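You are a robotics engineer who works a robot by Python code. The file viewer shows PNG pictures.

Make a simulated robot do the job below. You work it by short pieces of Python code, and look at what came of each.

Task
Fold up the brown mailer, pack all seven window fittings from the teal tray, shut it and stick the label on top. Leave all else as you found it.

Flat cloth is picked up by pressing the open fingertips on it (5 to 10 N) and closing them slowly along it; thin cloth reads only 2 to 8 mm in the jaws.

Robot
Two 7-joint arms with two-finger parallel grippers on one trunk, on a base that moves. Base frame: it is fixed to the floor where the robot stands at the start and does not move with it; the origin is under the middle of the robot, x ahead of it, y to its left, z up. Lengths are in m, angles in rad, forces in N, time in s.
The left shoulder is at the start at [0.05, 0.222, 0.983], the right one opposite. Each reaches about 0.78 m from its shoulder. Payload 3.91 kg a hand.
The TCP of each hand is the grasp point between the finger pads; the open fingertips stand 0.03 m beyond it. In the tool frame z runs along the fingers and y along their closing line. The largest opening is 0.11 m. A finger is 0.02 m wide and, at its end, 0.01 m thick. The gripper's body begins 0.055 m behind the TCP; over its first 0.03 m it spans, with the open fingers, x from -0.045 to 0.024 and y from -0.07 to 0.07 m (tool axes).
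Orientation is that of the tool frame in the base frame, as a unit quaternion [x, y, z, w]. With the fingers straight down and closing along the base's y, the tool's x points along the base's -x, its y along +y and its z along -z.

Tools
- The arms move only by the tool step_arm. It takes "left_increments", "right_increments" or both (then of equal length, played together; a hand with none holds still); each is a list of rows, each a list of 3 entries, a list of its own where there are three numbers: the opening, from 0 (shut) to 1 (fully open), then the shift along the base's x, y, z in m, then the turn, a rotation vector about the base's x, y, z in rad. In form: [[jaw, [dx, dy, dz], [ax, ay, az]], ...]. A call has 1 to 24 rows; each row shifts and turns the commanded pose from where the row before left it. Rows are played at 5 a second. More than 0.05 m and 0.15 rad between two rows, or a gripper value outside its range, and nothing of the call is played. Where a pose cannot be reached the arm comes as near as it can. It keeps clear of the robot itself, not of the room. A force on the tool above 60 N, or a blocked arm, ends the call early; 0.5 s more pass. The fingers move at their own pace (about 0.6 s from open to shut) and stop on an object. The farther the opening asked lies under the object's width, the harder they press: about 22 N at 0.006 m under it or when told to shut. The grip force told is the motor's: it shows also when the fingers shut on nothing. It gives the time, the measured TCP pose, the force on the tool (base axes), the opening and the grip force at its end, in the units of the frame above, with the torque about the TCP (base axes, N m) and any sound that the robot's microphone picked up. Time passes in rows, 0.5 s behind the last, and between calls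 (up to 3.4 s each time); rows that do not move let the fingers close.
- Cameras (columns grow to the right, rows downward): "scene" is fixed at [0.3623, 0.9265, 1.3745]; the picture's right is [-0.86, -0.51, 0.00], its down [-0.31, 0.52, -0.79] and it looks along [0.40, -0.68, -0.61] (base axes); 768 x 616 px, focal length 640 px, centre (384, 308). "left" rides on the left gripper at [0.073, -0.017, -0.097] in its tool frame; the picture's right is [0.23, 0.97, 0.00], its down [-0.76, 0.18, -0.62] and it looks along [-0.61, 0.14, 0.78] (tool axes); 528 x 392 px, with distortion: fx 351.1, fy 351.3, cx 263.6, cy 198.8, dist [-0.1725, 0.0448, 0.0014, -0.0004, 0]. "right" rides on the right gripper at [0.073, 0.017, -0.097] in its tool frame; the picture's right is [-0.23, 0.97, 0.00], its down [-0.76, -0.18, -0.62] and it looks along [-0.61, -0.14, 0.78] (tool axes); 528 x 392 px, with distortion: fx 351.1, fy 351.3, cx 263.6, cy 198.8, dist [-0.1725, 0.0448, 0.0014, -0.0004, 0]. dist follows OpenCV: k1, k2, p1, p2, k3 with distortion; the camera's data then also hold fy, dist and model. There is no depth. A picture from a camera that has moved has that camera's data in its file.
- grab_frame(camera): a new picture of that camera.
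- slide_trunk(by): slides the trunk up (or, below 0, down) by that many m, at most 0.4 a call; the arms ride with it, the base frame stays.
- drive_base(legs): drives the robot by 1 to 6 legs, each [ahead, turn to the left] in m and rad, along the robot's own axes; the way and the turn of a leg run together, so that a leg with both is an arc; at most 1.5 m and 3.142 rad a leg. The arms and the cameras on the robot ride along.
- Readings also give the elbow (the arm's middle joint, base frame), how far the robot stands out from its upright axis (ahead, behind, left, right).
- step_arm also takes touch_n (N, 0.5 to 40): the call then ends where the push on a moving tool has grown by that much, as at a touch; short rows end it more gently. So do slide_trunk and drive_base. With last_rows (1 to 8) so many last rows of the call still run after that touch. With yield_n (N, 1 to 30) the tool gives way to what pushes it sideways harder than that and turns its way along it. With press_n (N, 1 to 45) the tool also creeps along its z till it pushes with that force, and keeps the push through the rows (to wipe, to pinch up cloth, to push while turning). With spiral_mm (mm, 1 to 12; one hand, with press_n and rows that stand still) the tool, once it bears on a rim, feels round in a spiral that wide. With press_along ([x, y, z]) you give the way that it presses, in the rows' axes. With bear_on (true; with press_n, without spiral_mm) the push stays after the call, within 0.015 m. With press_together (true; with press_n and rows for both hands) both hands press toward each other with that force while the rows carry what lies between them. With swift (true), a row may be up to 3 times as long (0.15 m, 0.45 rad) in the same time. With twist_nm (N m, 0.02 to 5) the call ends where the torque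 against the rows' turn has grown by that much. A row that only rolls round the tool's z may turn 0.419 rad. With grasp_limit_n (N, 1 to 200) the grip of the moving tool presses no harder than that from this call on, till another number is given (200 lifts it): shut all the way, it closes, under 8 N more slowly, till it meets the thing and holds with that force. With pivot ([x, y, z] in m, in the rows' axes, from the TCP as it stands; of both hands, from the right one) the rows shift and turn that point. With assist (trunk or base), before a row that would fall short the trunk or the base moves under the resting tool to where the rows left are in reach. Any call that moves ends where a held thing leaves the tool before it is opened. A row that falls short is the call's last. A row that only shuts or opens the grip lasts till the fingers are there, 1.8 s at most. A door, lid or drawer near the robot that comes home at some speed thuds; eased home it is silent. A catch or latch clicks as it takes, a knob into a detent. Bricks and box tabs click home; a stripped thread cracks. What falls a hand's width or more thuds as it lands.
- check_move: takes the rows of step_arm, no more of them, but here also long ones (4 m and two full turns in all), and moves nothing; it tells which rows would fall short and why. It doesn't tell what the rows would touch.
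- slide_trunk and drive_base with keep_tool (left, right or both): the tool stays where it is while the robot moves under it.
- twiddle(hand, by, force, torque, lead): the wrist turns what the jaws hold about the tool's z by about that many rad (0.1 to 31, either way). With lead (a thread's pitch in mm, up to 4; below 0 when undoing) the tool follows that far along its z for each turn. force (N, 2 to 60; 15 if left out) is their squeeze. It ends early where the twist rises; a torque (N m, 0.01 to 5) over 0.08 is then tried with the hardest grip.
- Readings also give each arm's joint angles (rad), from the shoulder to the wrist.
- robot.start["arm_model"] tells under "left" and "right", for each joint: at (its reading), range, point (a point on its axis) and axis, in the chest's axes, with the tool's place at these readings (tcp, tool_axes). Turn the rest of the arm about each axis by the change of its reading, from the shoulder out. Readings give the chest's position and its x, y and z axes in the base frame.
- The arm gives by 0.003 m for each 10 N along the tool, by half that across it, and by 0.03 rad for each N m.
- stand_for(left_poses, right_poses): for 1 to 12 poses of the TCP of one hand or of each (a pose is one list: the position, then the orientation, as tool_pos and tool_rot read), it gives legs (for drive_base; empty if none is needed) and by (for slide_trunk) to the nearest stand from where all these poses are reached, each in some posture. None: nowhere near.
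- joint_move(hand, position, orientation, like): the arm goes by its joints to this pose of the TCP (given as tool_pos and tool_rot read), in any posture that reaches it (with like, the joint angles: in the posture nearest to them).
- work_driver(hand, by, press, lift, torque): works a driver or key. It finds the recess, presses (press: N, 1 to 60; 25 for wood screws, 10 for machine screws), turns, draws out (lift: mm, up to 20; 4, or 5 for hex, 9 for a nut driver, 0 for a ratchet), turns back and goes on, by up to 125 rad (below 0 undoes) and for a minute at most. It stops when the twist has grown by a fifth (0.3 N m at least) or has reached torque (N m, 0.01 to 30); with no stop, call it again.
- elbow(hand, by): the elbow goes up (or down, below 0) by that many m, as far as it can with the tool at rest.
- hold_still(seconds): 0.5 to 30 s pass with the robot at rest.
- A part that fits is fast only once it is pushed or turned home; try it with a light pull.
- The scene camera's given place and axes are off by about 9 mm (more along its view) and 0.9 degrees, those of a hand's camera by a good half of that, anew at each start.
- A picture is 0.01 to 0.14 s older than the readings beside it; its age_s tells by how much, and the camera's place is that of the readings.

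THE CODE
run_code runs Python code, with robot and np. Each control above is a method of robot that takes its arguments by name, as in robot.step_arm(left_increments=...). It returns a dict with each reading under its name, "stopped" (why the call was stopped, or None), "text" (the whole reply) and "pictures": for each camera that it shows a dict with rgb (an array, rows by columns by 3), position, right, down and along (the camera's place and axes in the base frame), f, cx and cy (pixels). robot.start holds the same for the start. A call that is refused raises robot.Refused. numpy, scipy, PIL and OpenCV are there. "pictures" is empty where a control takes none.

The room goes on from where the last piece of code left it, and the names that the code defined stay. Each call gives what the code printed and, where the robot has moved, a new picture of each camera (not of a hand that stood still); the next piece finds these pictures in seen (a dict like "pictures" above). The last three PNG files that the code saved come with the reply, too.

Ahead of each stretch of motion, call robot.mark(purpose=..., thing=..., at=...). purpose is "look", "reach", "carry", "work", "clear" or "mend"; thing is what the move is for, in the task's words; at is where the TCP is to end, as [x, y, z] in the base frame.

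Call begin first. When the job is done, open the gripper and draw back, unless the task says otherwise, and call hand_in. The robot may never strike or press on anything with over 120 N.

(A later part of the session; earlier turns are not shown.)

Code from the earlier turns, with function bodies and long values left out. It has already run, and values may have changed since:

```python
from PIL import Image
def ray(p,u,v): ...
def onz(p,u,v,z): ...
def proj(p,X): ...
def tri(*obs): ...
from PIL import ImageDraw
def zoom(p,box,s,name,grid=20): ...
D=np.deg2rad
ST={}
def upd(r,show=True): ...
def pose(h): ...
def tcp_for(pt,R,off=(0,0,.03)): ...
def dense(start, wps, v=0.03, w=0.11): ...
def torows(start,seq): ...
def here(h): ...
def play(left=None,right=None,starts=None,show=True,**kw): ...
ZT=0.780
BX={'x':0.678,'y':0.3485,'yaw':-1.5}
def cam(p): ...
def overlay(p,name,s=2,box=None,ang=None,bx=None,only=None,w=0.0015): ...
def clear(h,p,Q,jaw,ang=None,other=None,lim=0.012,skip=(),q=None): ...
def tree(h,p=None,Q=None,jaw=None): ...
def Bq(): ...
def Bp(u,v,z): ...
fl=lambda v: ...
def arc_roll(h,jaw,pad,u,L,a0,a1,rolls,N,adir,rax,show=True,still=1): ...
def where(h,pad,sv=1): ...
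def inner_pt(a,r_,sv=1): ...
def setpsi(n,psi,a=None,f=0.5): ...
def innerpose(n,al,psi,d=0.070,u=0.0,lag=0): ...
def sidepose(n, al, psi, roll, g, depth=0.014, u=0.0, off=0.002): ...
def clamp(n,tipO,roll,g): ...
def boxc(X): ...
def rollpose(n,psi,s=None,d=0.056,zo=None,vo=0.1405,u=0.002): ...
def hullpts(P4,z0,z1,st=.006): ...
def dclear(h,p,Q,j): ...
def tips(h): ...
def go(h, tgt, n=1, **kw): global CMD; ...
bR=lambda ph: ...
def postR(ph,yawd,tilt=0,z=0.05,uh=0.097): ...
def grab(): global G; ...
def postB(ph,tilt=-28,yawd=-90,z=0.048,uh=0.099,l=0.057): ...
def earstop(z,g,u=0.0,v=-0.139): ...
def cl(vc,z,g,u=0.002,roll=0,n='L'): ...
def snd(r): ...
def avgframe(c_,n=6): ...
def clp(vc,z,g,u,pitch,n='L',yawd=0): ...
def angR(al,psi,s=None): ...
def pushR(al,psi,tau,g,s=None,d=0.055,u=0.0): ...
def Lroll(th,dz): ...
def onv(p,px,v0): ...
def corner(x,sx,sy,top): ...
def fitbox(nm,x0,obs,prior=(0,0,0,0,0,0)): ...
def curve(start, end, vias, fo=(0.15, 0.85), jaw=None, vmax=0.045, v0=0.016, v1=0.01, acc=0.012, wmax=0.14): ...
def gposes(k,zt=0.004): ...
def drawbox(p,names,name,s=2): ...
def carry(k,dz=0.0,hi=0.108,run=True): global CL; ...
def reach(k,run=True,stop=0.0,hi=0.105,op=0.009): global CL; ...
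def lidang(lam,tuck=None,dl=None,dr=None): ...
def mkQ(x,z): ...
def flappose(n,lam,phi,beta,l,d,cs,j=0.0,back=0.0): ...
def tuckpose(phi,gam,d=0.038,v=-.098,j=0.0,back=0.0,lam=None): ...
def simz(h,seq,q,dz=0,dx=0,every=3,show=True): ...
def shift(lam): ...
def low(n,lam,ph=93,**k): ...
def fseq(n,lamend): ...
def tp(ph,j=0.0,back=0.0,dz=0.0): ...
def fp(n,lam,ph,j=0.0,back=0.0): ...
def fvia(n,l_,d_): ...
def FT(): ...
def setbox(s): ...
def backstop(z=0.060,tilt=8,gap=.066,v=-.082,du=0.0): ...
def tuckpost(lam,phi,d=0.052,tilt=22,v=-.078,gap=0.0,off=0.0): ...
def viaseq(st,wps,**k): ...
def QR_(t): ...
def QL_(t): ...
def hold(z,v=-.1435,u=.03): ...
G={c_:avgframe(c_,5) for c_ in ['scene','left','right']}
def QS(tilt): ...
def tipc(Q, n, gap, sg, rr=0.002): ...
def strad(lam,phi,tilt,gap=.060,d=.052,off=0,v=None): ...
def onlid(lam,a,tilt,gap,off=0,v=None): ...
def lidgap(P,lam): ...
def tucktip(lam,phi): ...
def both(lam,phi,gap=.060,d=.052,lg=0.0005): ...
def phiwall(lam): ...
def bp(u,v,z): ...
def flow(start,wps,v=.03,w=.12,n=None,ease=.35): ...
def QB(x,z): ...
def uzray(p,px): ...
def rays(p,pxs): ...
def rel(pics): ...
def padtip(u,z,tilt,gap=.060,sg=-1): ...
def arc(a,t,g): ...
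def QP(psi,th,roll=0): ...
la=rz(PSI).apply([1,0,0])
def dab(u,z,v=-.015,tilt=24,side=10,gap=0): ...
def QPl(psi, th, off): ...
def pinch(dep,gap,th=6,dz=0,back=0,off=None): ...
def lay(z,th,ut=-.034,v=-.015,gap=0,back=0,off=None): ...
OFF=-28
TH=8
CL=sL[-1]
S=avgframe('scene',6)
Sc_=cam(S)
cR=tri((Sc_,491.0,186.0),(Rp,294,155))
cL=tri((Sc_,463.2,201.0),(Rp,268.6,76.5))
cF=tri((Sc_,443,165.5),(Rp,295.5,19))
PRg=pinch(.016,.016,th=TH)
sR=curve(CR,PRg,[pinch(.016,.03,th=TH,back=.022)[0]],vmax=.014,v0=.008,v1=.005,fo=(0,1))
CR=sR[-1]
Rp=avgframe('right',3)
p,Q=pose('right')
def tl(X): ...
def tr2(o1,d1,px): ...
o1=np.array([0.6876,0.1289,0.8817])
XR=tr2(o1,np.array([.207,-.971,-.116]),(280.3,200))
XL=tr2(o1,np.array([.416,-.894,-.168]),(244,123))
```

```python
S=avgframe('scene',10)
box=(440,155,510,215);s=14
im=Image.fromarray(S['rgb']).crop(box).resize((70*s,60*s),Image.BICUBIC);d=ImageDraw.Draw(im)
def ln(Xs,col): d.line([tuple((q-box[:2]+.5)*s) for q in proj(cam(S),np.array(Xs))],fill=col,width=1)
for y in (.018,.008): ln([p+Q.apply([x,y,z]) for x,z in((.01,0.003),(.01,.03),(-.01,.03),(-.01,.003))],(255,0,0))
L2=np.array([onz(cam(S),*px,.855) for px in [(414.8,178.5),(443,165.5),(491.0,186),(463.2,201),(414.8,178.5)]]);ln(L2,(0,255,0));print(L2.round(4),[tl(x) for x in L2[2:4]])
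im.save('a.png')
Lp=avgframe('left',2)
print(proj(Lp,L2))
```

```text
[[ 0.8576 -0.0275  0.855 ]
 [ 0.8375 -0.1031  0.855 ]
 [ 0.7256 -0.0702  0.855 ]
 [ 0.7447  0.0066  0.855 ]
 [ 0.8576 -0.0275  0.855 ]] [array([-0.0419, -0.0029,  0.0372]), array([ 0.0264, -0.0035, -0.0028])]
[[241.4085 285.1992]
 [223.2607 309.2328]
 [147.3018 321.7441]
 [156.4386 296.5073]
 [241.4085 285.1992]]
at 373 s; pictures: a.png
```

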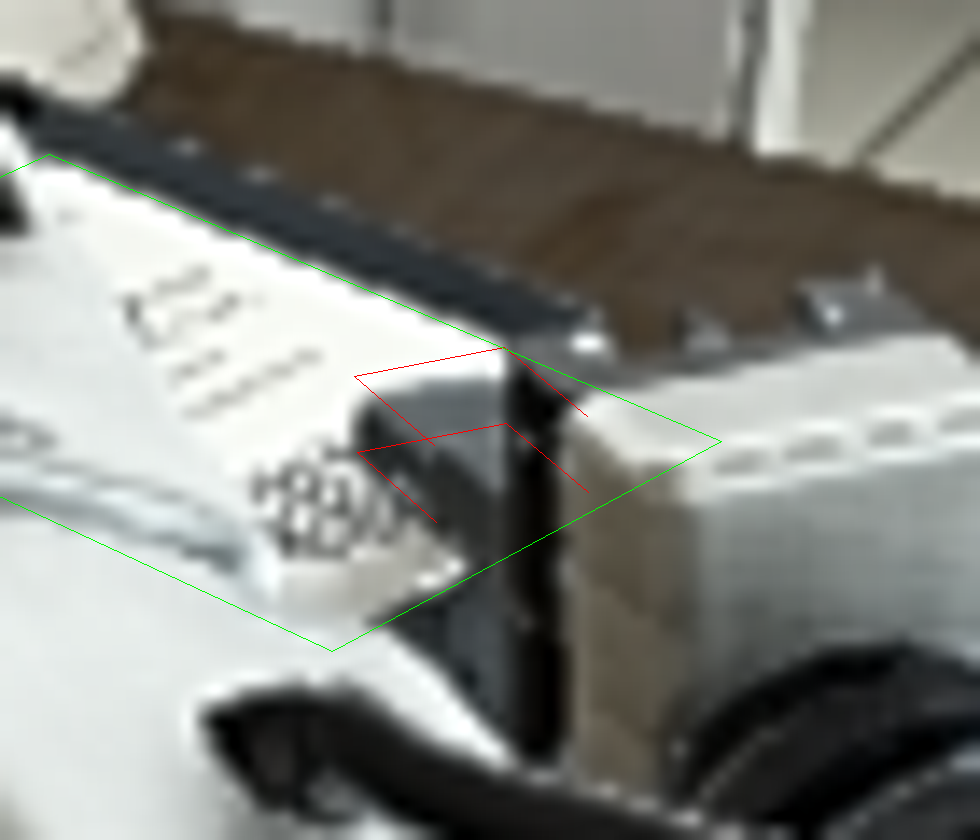

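```python
Pg=(CR[0]+la*.003+[0,0,-.0015],CR[1],.008/.11)
sR=[Pg,(Pg[0],Pg[1],0.0),(Pg[0],Pg[1],0.0),(Pg[0],Pg[1],0.0)]
robot.mark(purpose='reach',thing='label',at=Pg[0].tolist())
r=play(right=sR,starts={'right':CR});CR=sR[-1];FT()
Rg=avgframe('right',2)
sR=dense(CR,[(CR[0]-la*.002+[0,0,.010],CR[1],0.0,3),(CR[0]-la*.008+[0,0,.028],CR[1],0.0,3)])
robot.mark(purpose='carry',thing='label',at=sR[-1][0].tolist())
r=play(right=sR+[sR[-1]]*2,starts={'right':CR},touch_n=10);CR=sR[-1];FT()
zoom(Rg,(200,0,340,230),4,'a.png',10)
zoom(avgframe('scene',4),(420,135,520,225),9,'b.png',0)
```

```text
stopped: None
  L [0.7851, 0.3197, 0.9621] F [-0.7, -0.7, -0.2] T [0.04, -0.04, -0.04] gap 0.0 g 16.8 q [ 1.96 -0.   -1.8   0.78  1.88 -1.25 -0.89]
  R [0.731, -0.0147, 0.8622] F [-5.4, 0.8, 6.8] T [-0.13, -0.26, -0.02] gap 0.0004 g 21.2 q [ 1.95  0.68 -2.44  1.8  -2.78  1.61  0.61]
  > right joints allow a turn about the tool's z of: [2.443, -3.665]
left [ 0.2 -0.2  0.1] [ 0.05 -0.03 -0.04]
right [-4.5  0.2  6.5] [-0.09 -0.28 -0.02]
stopped: None
  L [0.7847, 0.3196, 0.962] F [-0.1, 0.6, 0.1] T [-0.01, -0.02, -0.02] gap 0.0 g 17.1 q [ 1.96 -0.01 -1.8   0.78  1.88 -1.25 -0.89]
  R [0.7256, -0.0126, 0.886] F [0.3, -0.6, 0.6] T [-0.01, -0.02, 0.01] gap 0.0004 g 21.4 q [ 2.02  0.71 -2.42  1.86 -2.75  1.61  0.55]
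  > right joints allow a turn about the tool's z of: [2.618, -3.665]
left [ 0.3 -0.2 -0.6] [-0.01 -0.02 -0.02]
right [0.1 0.2 0.1] [-0.01 -0.02  0.01]
at 376 s; pictures: scene, right, a.png, b.png
```

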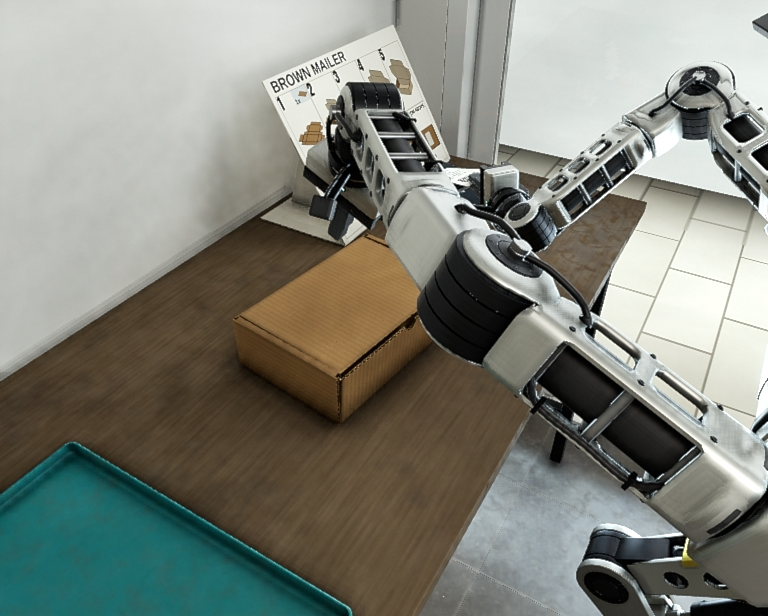

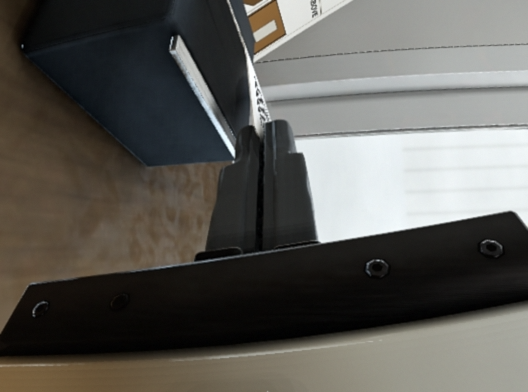

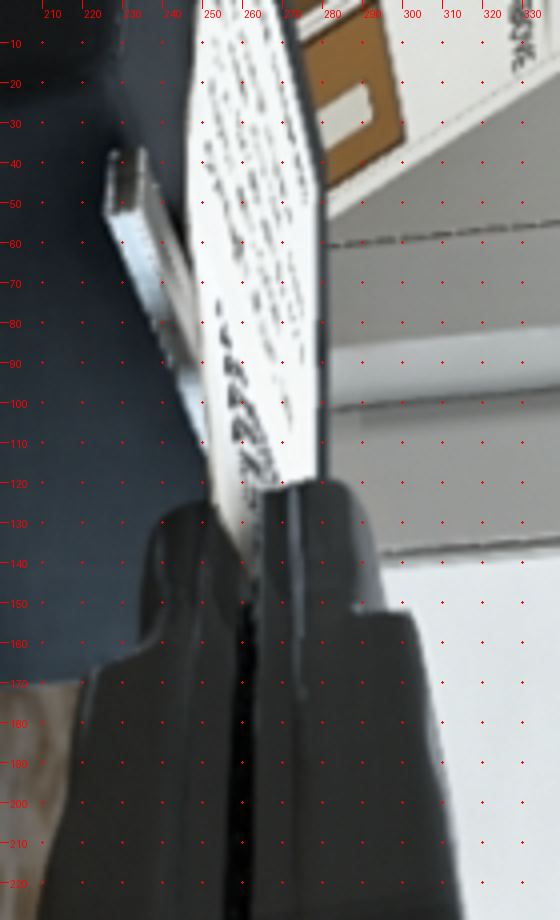

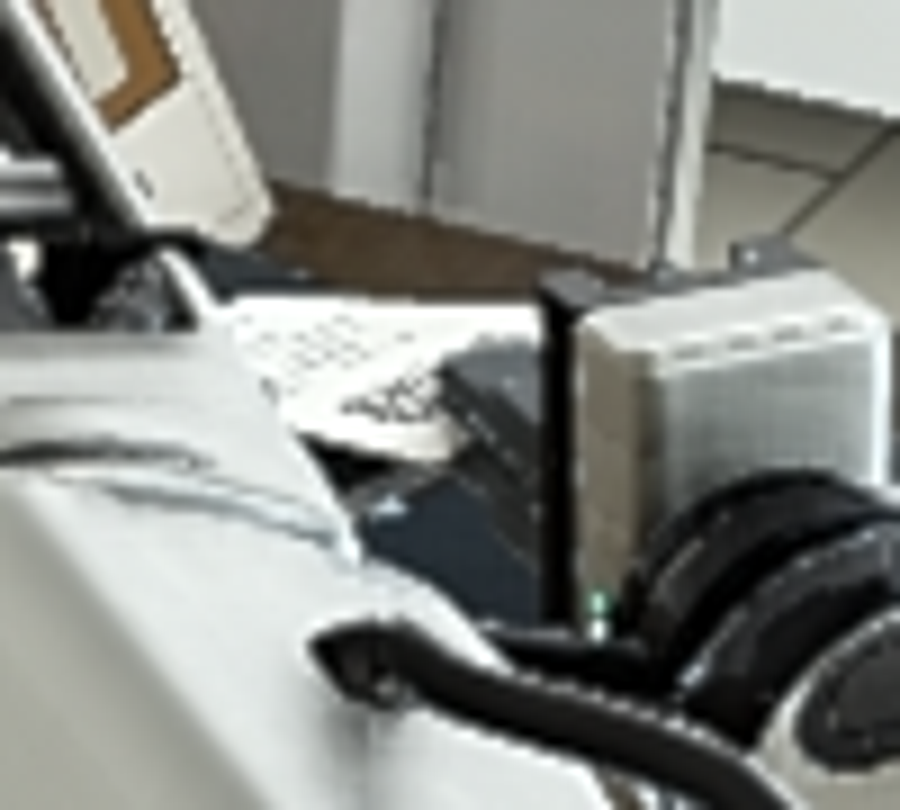

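```python
Rp=avgframe('right',4);zoom(Rp,(190,0,310,160),7,'a.png',10)
p,Q=pose('right')
# label in the tool frame if it were rigid in the pad plane
ax=np.array([np.sin(D(28)),0,np.cos(D(28))]);wd=np.array([np.cos(D(28)),0,-np.sin(D(28))]);n0=np.array([0,0,.03])-ax*.016
LT=np.array([n0+ax*a+wd*b for a,b in((0,.04),(.118,.04),(.118,-.04),(0,-.04),(.04,.04),(.06,.04),(.06,-.04))])
print((proj(Rp,p+Q.apply(LT))+[5,-6]).round(1),(p+Q.apply(LT)).round(4))
```

```text
[[248.2 116.1]
 [230.1 -76.5]
 [265.1  42.1]
 [289.1 208.8]
 [239.6  26.4]
 [236.5  -7. ]
 [275.3 111.7]] [[ 0.7429  0.0093  0.8845]
 [ 0.8549 -0.024   0.8676]
 [ 0.8321 -0.1007  0.8678]
 [ 0.7202 -0.0674  0.8846]
 [ 0.7809 -0.002   0.8788]
 [ 0.7999 -0.0076  0.8759]
 [ 0.7771 -0.0843  0.876 ]]
at 376 s; pictures: a.png
```

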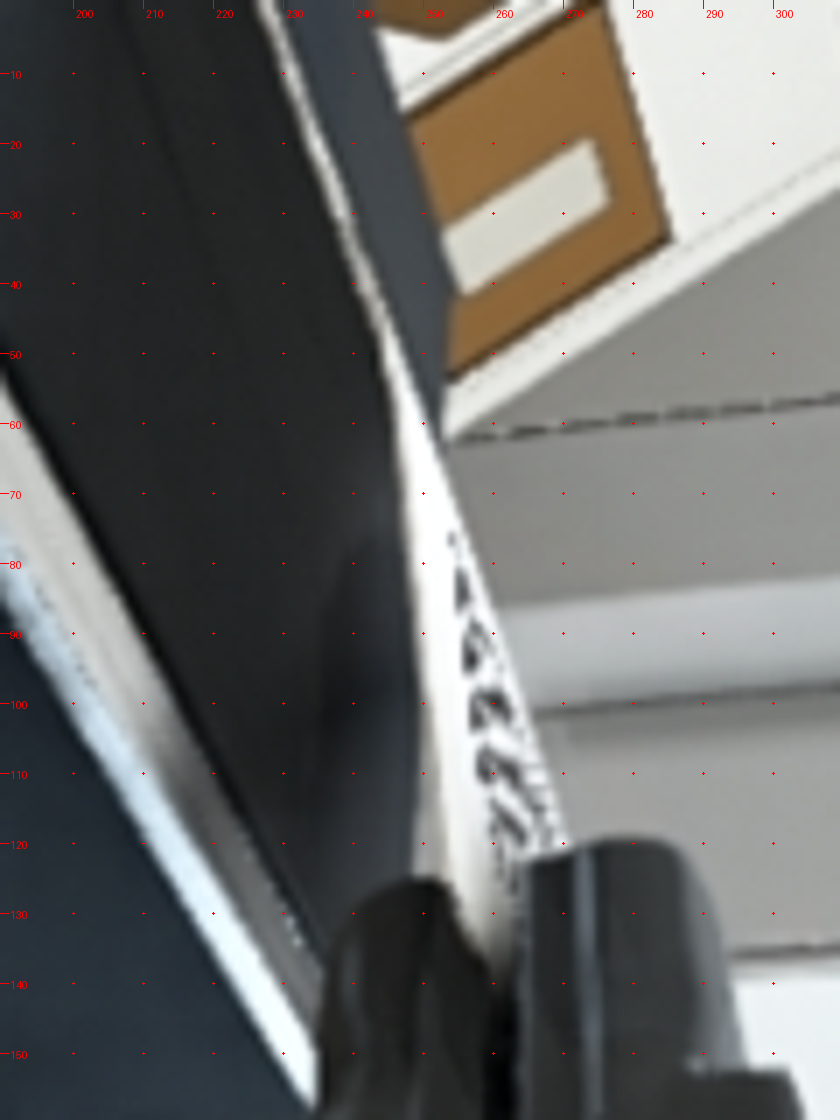

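```python
Pm=lay(.140,6,ut=-.047,v=-.215)
sR=curve(CR,Pm,[CR[0]-la*.008+[0,0,.035],Pm[0]+[-.0,-.06,.005]],fo=(0.2,1),vmax=.028,v0=.012,v1=.010)
for b in sR: print(b[0].round(3),clear('right',*b,lim=.02,other=tree('left')),dclear('right',*b))
rest=[lay(.135,6,ut=-.047),lay(.096,9,ut=-.043),lay(.098,9,ut=-.043,back=.05,gap=.012)]
t=robot.check_move(right_increments=torows(here('right'),sR+rest))['text'];print(t)
if 'every row' in t:
    robot.mark(purpose='carry',thing='label',at=Pm[0].tolist())
    r=play(right=sR,starts={'right':CR});CR=sR[-1]
    grab();zoom(G['right'],(150,0,330,180),5,'a.png',10)
```

```text
[ 0.718 -0.008  0.9  ] [] {}
[0.705 0.011 0.911] [] {}
[0.693 0.033 0.917] [] {}
[0.681 0.056 0.921] [] {}
[0.67  0.08  0.923] [] {}
[0.662 0.105 0.924] [] {}
[0.657 0.129 0.924] [] {}
[0.656 0.143 0.923] [] {}
every row is in reach
stopped: None
  L [0.7845, 0.3193, 0.9623] F [-0.4, 0.4, 0.3] T [0.0, -0.03, 0.01] gap 0.0 g 17.2 q [ 1.96 -0.   -1.8   0.78  1.88 -1.25 -0.88]
  R [0.6569, 0.1449, 0.9234] F [-0.1, 0.1, 0.7] T [0.01, 0.0, 0.0] gap 0.0004 g 21.8 q [ 2.09  0.38 -2.28  2.13 -2.5   1.93  0.71]
  > right joints allow a turn about the tool's z of: [2.443, -3.84]
at 378 s; pictures: scene, right, a.png
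```

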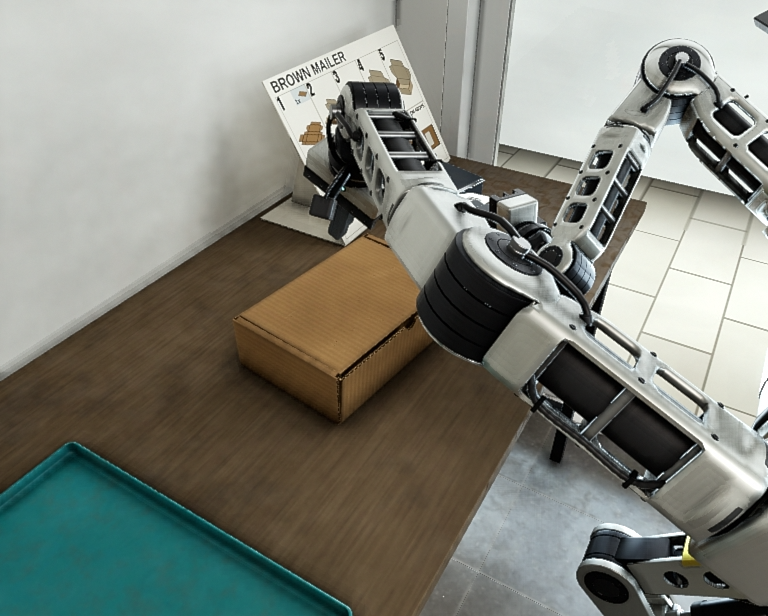

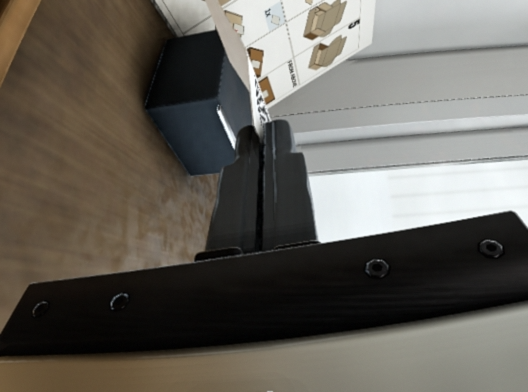

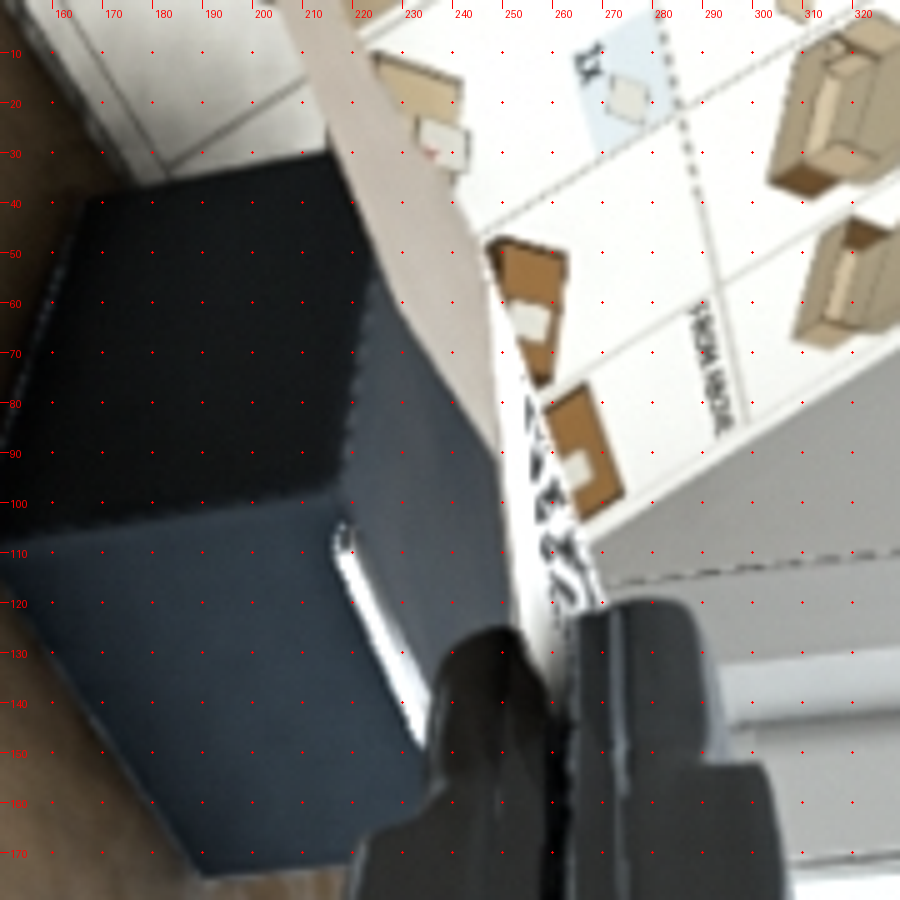

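```python
Rp=G['right'];p,Q=pose('right')
def onw(px,b):
    o,d=ray(Rp,px[0]-5,px[1]+6);o=Q.inv().apply(o-p);d=Q.inv().apply(d);X=o+d*(b-(o-n0)@wd)/(d@wd);return np.round([(X-n0)@ax,X[1]],4),boxc(p+Q.apply(X)).round(4)
for px in [(228,60),(249,91),(238,75)]: print('right edge',px,*onw(px,-.04))
for px in [(252,124),(249.5,91),(246,50),(239,37),(225,10),(219,0)]: print('left edge',px,*onw(px,.04))
```

```text
right edge (228, 60) [ 0.1101 -0.0248] [ 0.0449 -0.2531  0.106 ]
right edge (249, 91) [ 0.0799 -0.013 ] [ 0.0161 -0.2532  0.121 ]
right edge (238, 75) [ 0.0949 -0.0189] [ 0.0304 -0.2531  0.1134]
left edge (252, 124) [-0.0025  0.0019] [-0.0645 -0.1734  0.1444]
left edge (249.5, 91) [0.0099 0.0022] [-0.052  -0.1733  0.1434]
left edge (246, 50) [0.028  0.0024] [-0.0341 -0.1733  0.1418]
left edge (239, 37) [0.0352 0.0004] [-0.0271 -0.1733  0.139 ]
left edge (225, 10) [ 0.052 -0.004] [-0.0109 -0.1732  0.1329]
left edge (219, 0) [ 0.0592 -0.0061] [-0.004  -0.1732  0.13  ]
at 378 s; pictures: none, as the robot has not moved
```

```python
Po=lay(.130,6,ut=-.038,v=-.015)
sR=curve(CR,Po,[lay(.140,6,ut=-.047,v=-.11)[0],lay(.138,6,ut=-.042,v=-.04)[0]],fo=(0,1),vmax=.028,v0=.012,v1=.007)
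for b in sR: print(b[0].round(3),clear('right',*b,lim=.02,other=tree('left')))
robot.mark(purpose='carry',thing='label',at=Po[0].tolist())
if not any('OTHER' in x and int(x.split()[-1])<15 for b in sR for x in clear('right',*b,lim=.02,other=tree('left'))):
    r=play(right=sR+[sR[-1]],starts={'right':CR});CR=sR[-1]
    grab();overlay(G['left'],'a.png',s=2,only=['lid','front'],w=-.0015);zoom(G['scene'],(300,200,480,380),5,'b.png',0)
```

```text
[0.658 0.159 0.923] []
[0.662 0.184 0.923] []
[0.666 0.209 0.922] []
[0.67  0.234 0.922] []
[0.674 0.259 0.921] []
[0.679 0.284 0.92 ] ['body/front 20']
[0.684 0.309 0.918] ['body/front 18']
[0.689 0.33  0.915] ['body/front 16']
[0.692 0.34  0.913] ['body/front 14']
stopped: None
  L [0.7847, 0.3194, 0.9622] F [-0.5, 0.3, -0.4] T [-0.01, -0.01, -0.03] gap 0.0 g 17.4 q [ 1.96 -0.01 -1.8   0.77  1.88 -1.25 -0.89]
  R [0.6921, 0.3413, 0.9132] F [0.6, 0.6, 0.0] T [0.0, 0.0, -0.01] gap 0.0004 g 21.8 q [ 1.98 -0.25 -2.18  1.47 -2.22  1.88  0.63]
  > right joints allow a turn about the tool's z of: [2.443, -1.571]
at 380 s; pictures: scene, right, a.png, b.png
```

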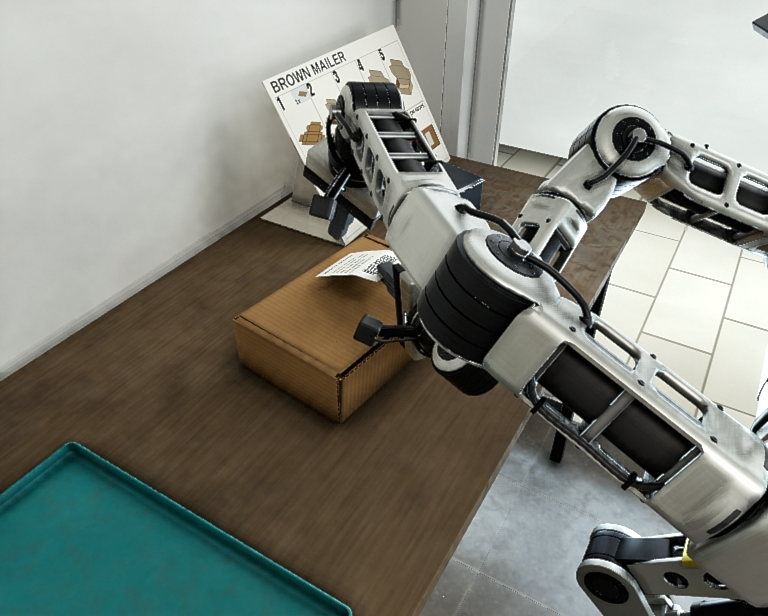

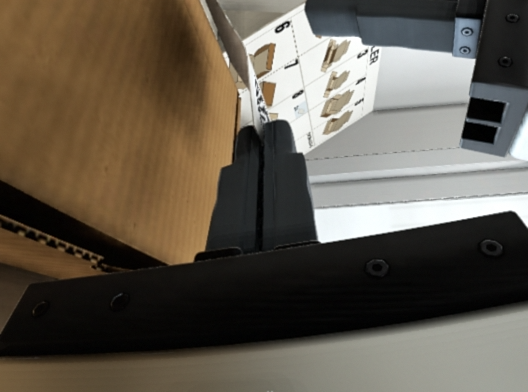

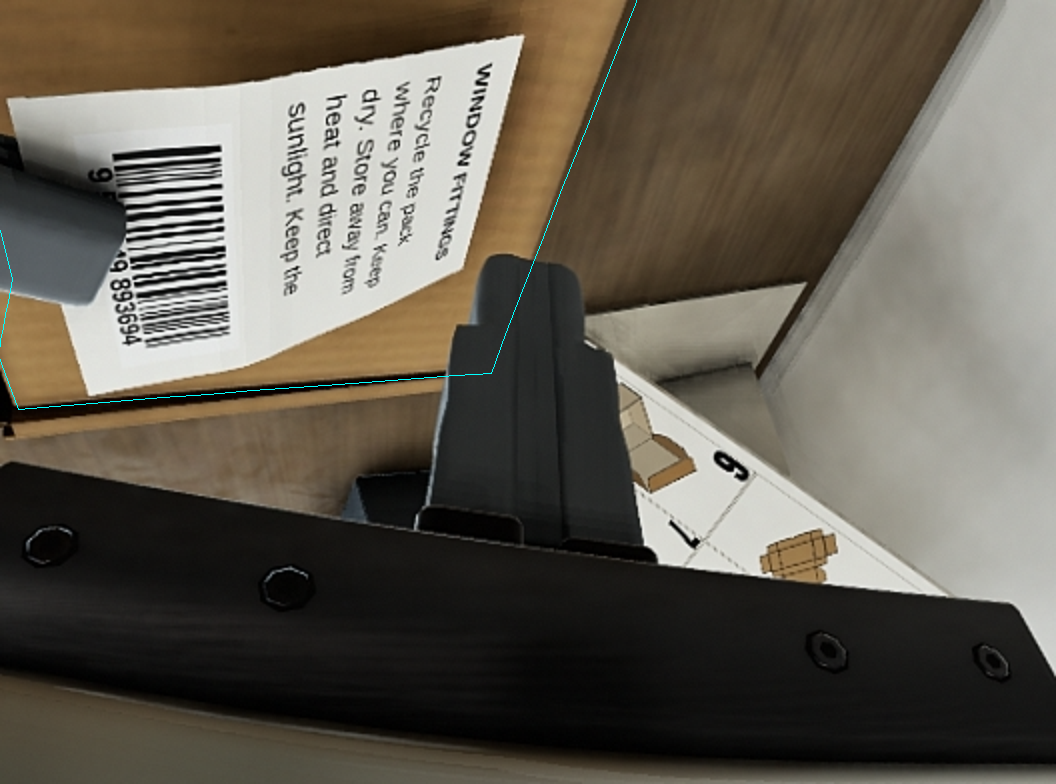

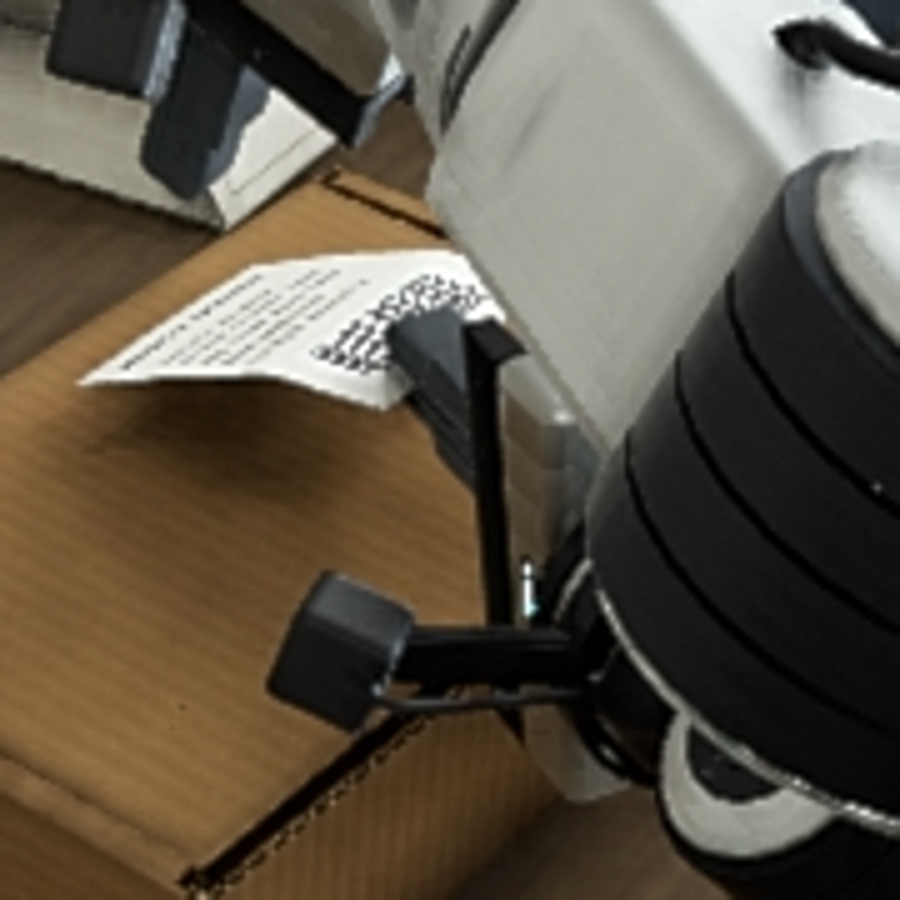

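```python
Sx=cam(G['scene']);Lp=G['left']
for nm,a,b in [('farL',(315.0,276.2),(261.2,17.2)),('farR',(350,252.6),(231.2,134.2)),('nearL',(376.2,281.2),(3.2,49.2))]:
    X,e=tri((Sx,*a),(Lp,*b));print(nm,boxc(X).round(4),e)
for z in (.130,.133):
    print(z,boxc(onz(Lp,3.2,49.2,ZT+z)).round(4),boxc(onz(Lp,44.2,197.7,ZT+z)).round(4))
for z in (.094,.098):
    print(z,boxc(onz(Lp,261.2,17.2,ZT+z)).round(4),boxc(onz(Lp,231.2,134.2,ZT+z)).round(4))
print('hinge',boxc(onz(Lp,313,0,ZT+.081)).round(4),boxc(onz(Lp,268,125,ZT+.081)).round(4),'right edge',boxc(onz(Lp,10,205,ZT+.079)).round(4),boxc(onz(Lp,220,188,ZT+.081)).round(4))
```

```text
farL [0.0572 0.019  0.0938] [0.0008, 0.0008]
farR [ 0.0606 -0.0586  0.0926] [0.0004, 0.0004]
nearL [-0.0496  0.0158  0.1309] [0.0011, 0.0011]
0.13 [-0.0503  0.0142  0.13  ] [-0.0474 -0.062   0.13  ]
0.133 [-0.0497  0.0158  0.133 ] [-0.0469 -0.0585  0.133 ]
0.094 [0.0564 0.0186 0.094 ] [ 0.0597 -0.0579  0.094 ]
0.098 [0.0543 0.0201 0.098 ] [ 0.0576 -0.0544  0.098 ]
hinge [0.09  0.028 0.081] [ 0.0924 -0.0612  0.081 ] right edge [-0.0801 -0.1257  0.079 ] [ 0.0709 -0.1257  0.081 ]
at 380 s; pictures: none, as the robot has not moved
```

```python
def lay2(z,th,ut,gap=0,back=0,v=-.014):
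    Q=QPl(BX['yaw']-1,th,OFF);return tcp_for(Bp(ut,v,z),Q,(0,0,.03+back)),Q,gap/.11
sR=dense(CR,[(*lay2(.118,7,-.038),2),(*lay2(.106,8,-.042),2),(*lay2(.0965,9,-.045),3)])
PL1=dab(.040,.098,v=-.018)
sL=dense(CL,[(*dab(.038,.135,v=-.017),3),(*PL1,5)])
for i in range(len(sL)):
    b=sR[min(i,len(sR)-1)];print(clear('right',*b,lim=.008,other=tree('left',*sL[i])))
print(clear('right',*sR[-1],lim=.02,other=tree('left',*dab(.040,.079,v=-.018))))
robot.mark(purpose='carry',thing='label',at=sR[-1][0].tolist())
r=play(left=sL+[sL[-1]],right=sR,starts={'left':CL,'right':CR});CL,CR=sL[-1],sR[-1];FT()
grab();zoom(G['scene'],(300,200,480,380),5,'b.png',0)
```

```text
[]
[]
[]
[]
[]
[]
['f-/lid 5']
['f-/lid 5']
['f+/lid 17', 'f+/OTHER 20', 'f-/front 9', 'f-/lid 5', 'f-/tuck 8', 'f-/OTHER 33', 'body/front 18']
stopped: None
  L [0.7913, 0.3153, 0.9111] F [-0.3, -0.3, -0.1] T [0.03, 0.0, 0.0] gap 0.0 g 17.4 q [ 1.87  0.01 -1.82  0.83  1.82 -1.17 -0.84]
  R [0.6862, 0.3438, 0.8812] F [0.1, -0.2, -0.7] T [-0.01, 0.0, 0.0] gap 0.0004 g 21.9 q [ 1.92 -0.28 -2.19  1.44 -2.2   1.89  0.65]
  > left joints allow a turn about the tool's z of: [2.094, -4.014]
  > right joints allow a turn about the tool's z of: [2.443, -1.396]
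left [ 0.3 -0.2 -0.6] [0.03 0.   0.  ]
right [0.1 0.2 0.1] [-0.01 -0.    0.  ]
at 382 s; pictures: scene, right, left, b.png
```

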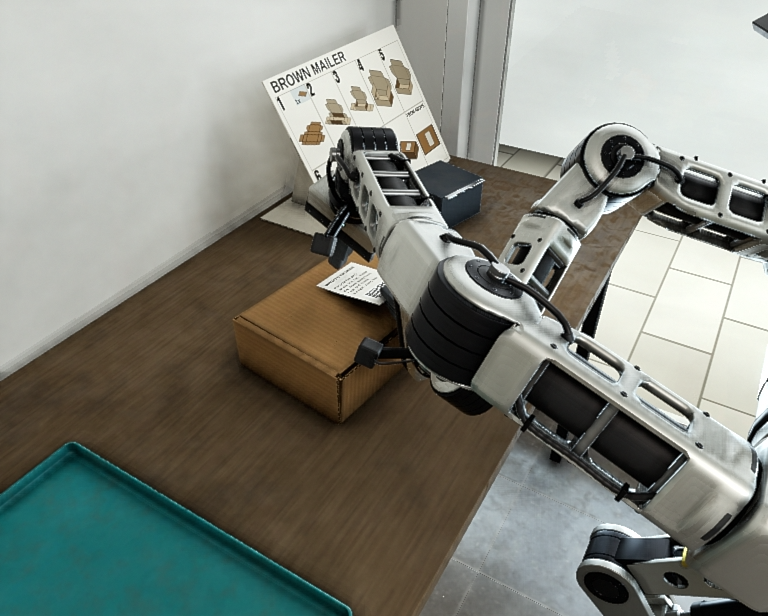

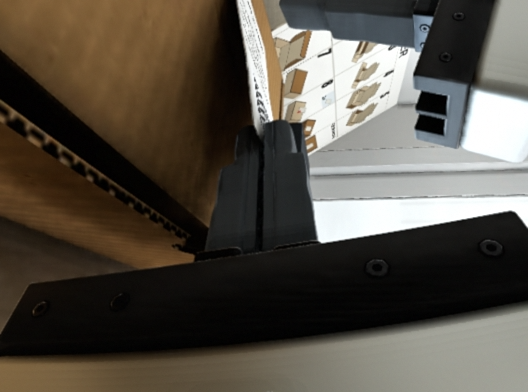

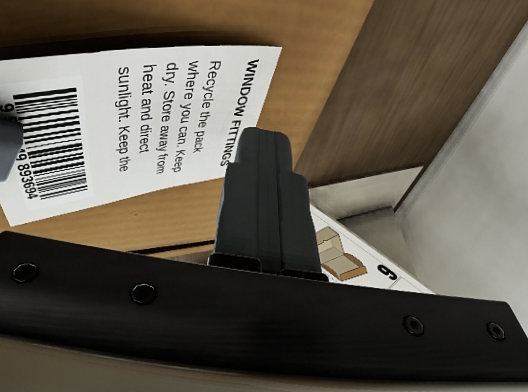

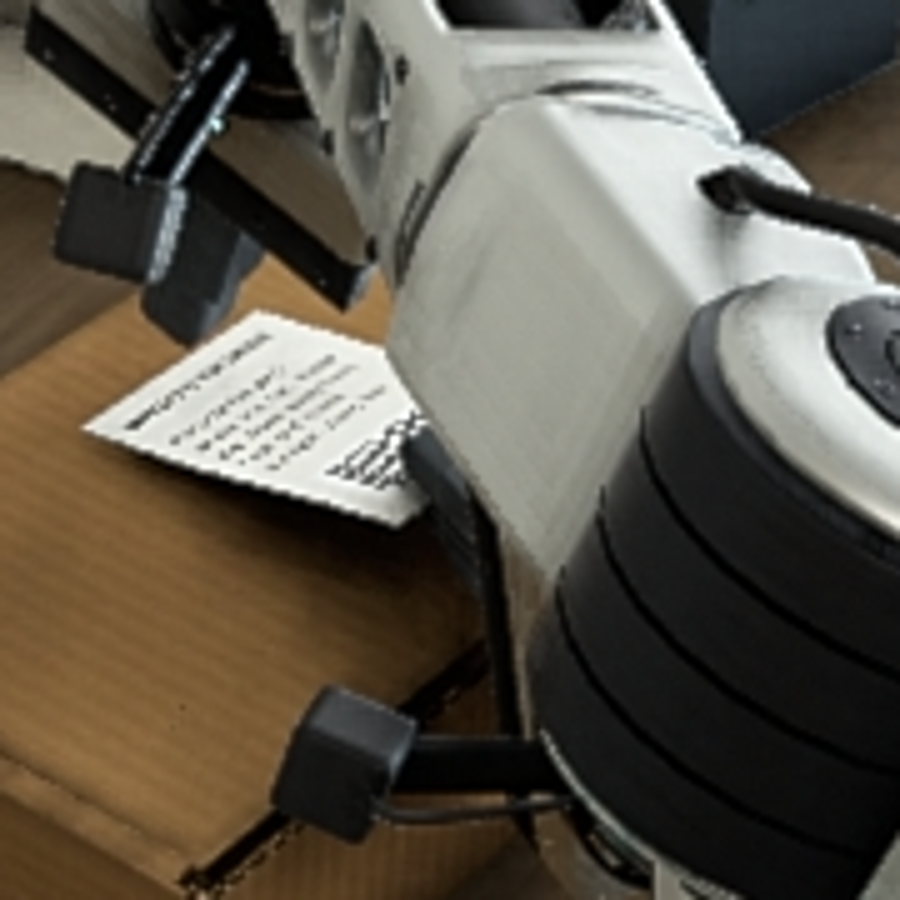

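```python
Lp=G['left'];print(boxc(onz(Lp,281,47,ZT+.0805)).round(4),boxc(onz(Lp,238,150,ZT+.0805)).round(4))
P1_=dab(.039,.086,v=-.018)
sL=dense(CL,[(*P1_,2)])
robot.mark(purpose='work',thing='label',at=dab(.039,.080,v=-.018)[0].tolist())
rows=torows(CL,sL)+[[0,[0,0,0],[0,0,0]]]*6
r=robot.step_arm(left_increments=rows,press_n=9,press_along=[0,0,-1],bear_on=True);upd(r);FT()
p,Q=pose('left');print(boxc(p+Q.apply(tipc(Q,np.array([0,0,-1.]),0,-1))).round(4))
grab();zoom(G['scene'],(300,200,480,380),5,'b.png',0)
```

```text
[0.0552 0.0181 0.0805] [ 0.0517 -0.0391  0.0805]
stopped: None
  L [0.7887, 0.3158, 0.8905] F [-0.4, 0.0, 8.2] T [0.0, -0.01, 0.03] gap 0.0 g 17.2 q [ 1.84  0.03 -1.82  0.88  1.78 -1.12 -0.81]
  R [0.6864, 0.3437, 0.8813] F [2.3, 0.7, -0.9] T [-0.07, 0.04, 0.08] gap 0.0004 g 21.9 q [ 1.92 -0.28 -2.2   1.44 -2.2   1.88  0.64]
  > left joints allow a turn about the tool's z of: [2.094, -3.84]
left [-0.9  0.4  7.8] [ 0.   -0.01  0.03]
right [ 2.4  0.6 -0.7] [-0.07  0.03  0.08]
[ 0.0392 -0.0173  0.0802]
at 384 s; pictures: scene, left, b.png
```

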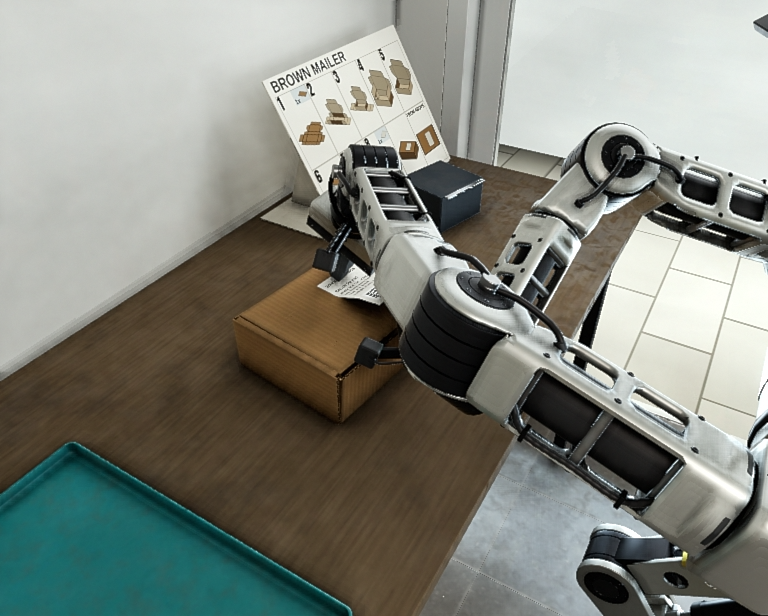

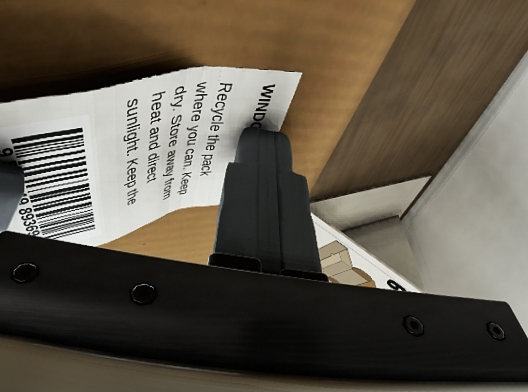

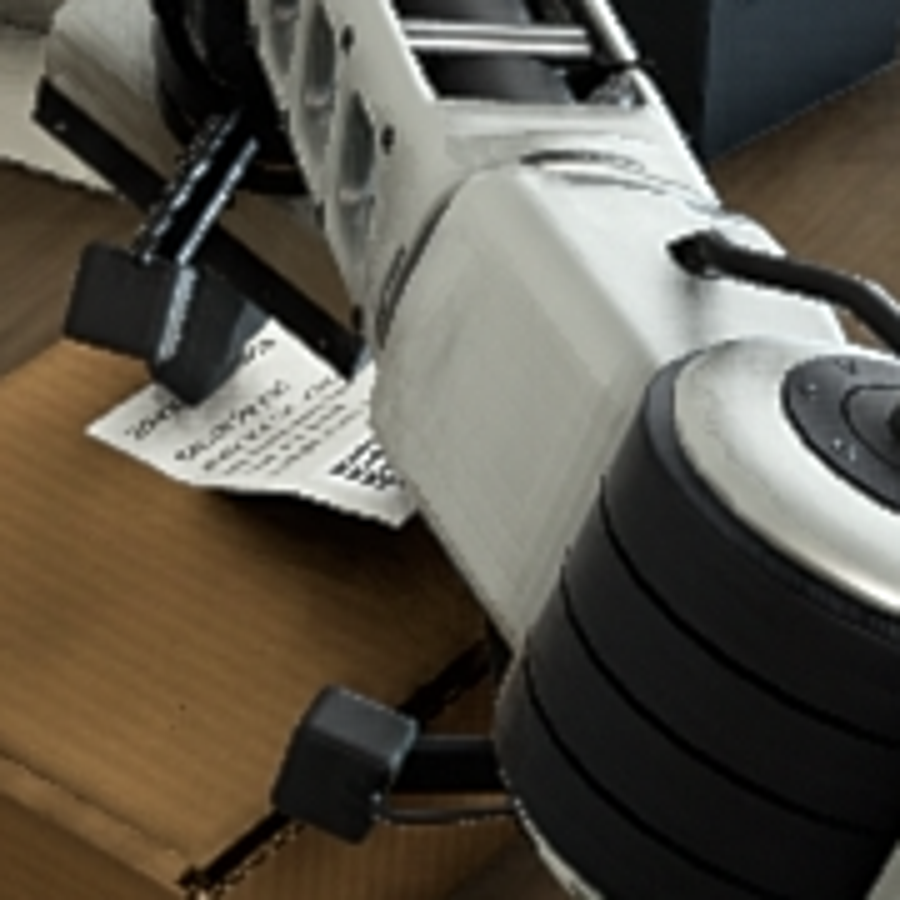

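```python
Po=lay2(.0985,9,-.045,gap=.011)
Pb=lay2(.0985,9,-.045,gap=.011,back=.035)
Pe=lay(.13,8,ut=-.105,v=-.25,gap=.06)
sR=dense(CR,[(*Po,2)])+curve(Po,Pe,[Pb[0],Pb[0]+Bq().apply([-.035,.005,.008]),lay(.125,8,ut=-.115,v=-.12)[0]],fo=(0.3,1),vmax=.03,v0=.008,v1=.010,jaw=([0,.45,1],[Po[2],Po[2],Pe[2]]))
tL=tree('left')
for b in sR: print(boxc(b[0]).round(3),clear('right',*b,lim=.012,other=tL))
t=robot.check_move(right_increments=torows(here('right'),sR))['text'];print(t)
if 'every row' in t:
    robot.mark(purpose='clear',thing='label',at=Pe[0].tolist())
    r=play(right=sR,starts={'right':CR});CR=sR[-1];FT()
    grab();zoom(G['scene'],(300,200,480,380),5,'b.png',0)
```

```text
[-0.071  0.001  0.102] ['f+/OTHER 16', 'f-/front 7', 'f-/lid 4', 'f-/tuck 6']
[-0.071  0.001  0.103] ['f+/OTHER 14', 'f-/front 5', 'f-/lid 2', 'f-/tuck 5']
[-0.083  0.007  0.105] ['f+/OTHER 16', 'f-/front 5', 'f-/lid 4', 'f-/tuck 5']
[-0.106  0.017  0.109] ['f-/front 11', 'f-/lid 11', 'f-/tuck 11']
[-0.13   0.011  0.115] []
[-0.137 -0.018  0.119] []
[-0.139 -0.047  0.123] []
[-0.139 -0.077  0.125] []
[-0.139 -0.106  0.127] []
[-0.138 -0.136  0.129] []
[-0.136 -0.165  0.131] []
[-0.134 -0.195  0.132] []
[-0.132 -0.221  0.133] []
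[-0.131 -0.236  0.134] []
every row is in reach
stopped: None
  L [0.7887, 0.3159, 0.8905] F [-0.3, 0.8, 9.2] T [0.0, -0.01, 0.01] gap 0.0 g 17.3 q [ 1.84  0.03 -1.83  0.88  1.78 -1.12 -0.81]
  R [0.5951, 0.1176, 0.9141] F [-0.3, 0.4, 0.1] T [0.0, -0.01, -0.02] gap 0.0599 g 0.0 q [ 2.38  0.2  -2.56  2.39 -2.25  1.78  1.08]
  > right joints allow a turn about the tool's z of: [2.094, -4.014]
left [-0.9  0.4  7.8] [ 0.   -0.01  0.01]
right [ 2.4  0.6 -0.7] [ 0.   -0.01 -0.02]
at 388 s; pictures: scene, right, b.png
```

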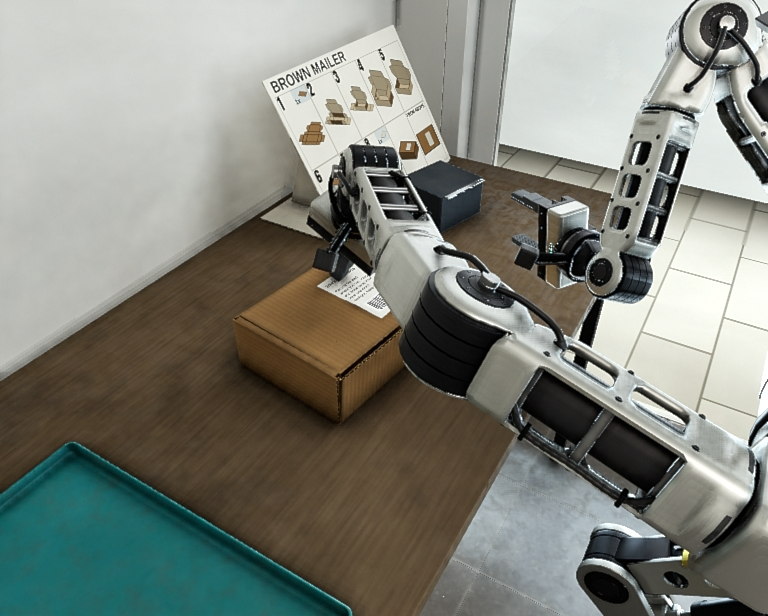

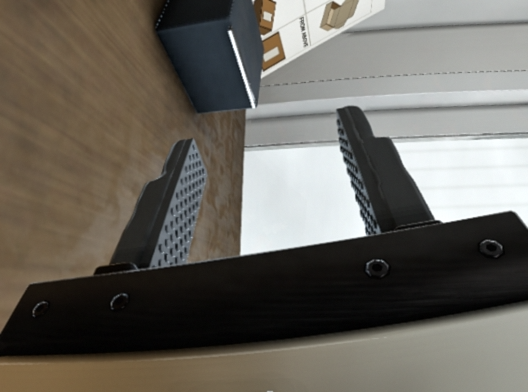

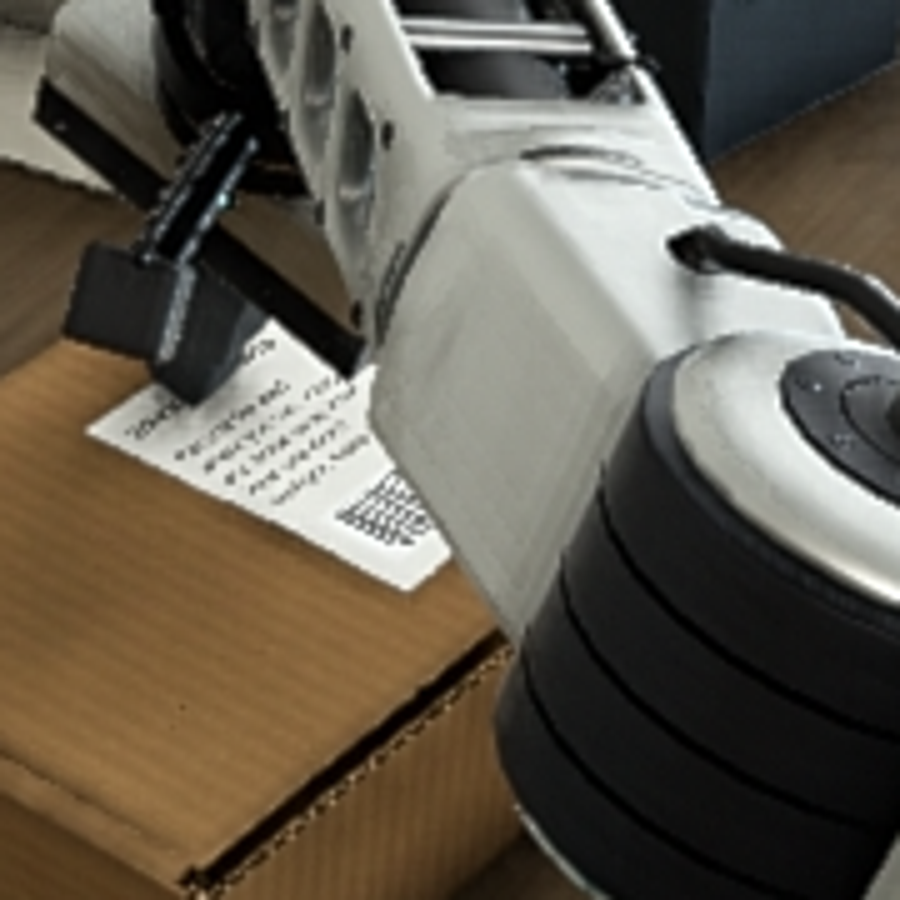

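```python
def lowpt():
    p,Q=pose('left');return boxc(p+Q.apply(tipc(Q,np.array([0,0,-1.]),0,-1))).round(4)
for u in (-.003,-.043):
    h=here('left');st=(h[0]+[0,0,-.005],h[1],0.0)
    tgt=dab(u,.084,v=-.020,tilt=20,side=8)
    sL=curve(st,tgt,[st[0]+[0,0,.026],tgt[0]+[0,0,.016]],fo=(.2,.9),vmax=.018,v0=.009,v1=.007)
    robot.mark(purpose='work',thing='label',at=dab(u,.079,v=-.020,tilt=20,side=8)[0].tolist())
    r=play(left=sL,starts={'left':st},show=False);print(len(sL),r['stopped'],lowpt(),ST['left_ft_force'])
    r=robot.step_arm(left_increments=[[0,[0,0,0],[0,0,0]]]*7,press_n=11,press_along=[0,0,-1]);upd(r);print(lowpt())
grab();zoom(G['scene'],(300,200,480,380),5,'b.png',0)
```

```text
4 None [-0.0031 -0.0207  0.0851] [0.1, 0.1, 0.7]
stopped: None
  L [0.7505, 0.3175, 0.8901] F [0.1, 0.6, 11.1] T [0.05, -0.01, -0.02] gap 0.0 g 17.1 q [ 1.87  0.08 -1.81  1.06  1.77 -1.2  -0.71]
  R [0.5943, 0.116, 0.9156] F [-0.1, -0.8, 0.2] T [-0.01, -0.02, 0.0] gap 0.0599 g 0.0 q [ 2.38  0.2  -2.56  2.39 -2.25  1.78  1.08]
  > left joints allow a turn about the tool's z of: [2.269, -3.84]
[-0.0012 -0.0196  0.0793]
4 None [-0.0444 -0.0196  0.0835] [0.0, 0.0, 0.7]
stopped: None
  L [0.7078, 0.3226, 0.8885] F [-1.1, 0.7, 13.1] T [0.06, 0.0, 0.03] gap 0.0 g 17.2 q [ 1.92  0.18 -1.81  1.32  1.72 -1.2  -0.54]
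  R [0.5938, 0.1162, 0.915] F [-0.1, 0.1, -0.8] T [0.02, 0.03, -0.03] gap 0.0599 g 0.1 q [ 2.38  0.2  -2.56  2.39 -2.25  1.78  1.08]
  > left joints allow a turn about the tool's z of: [2.443, -3.84]
[-0.0442 -0.0202  0.0777]
at 394 s; pictures: scene, left, b.png
```

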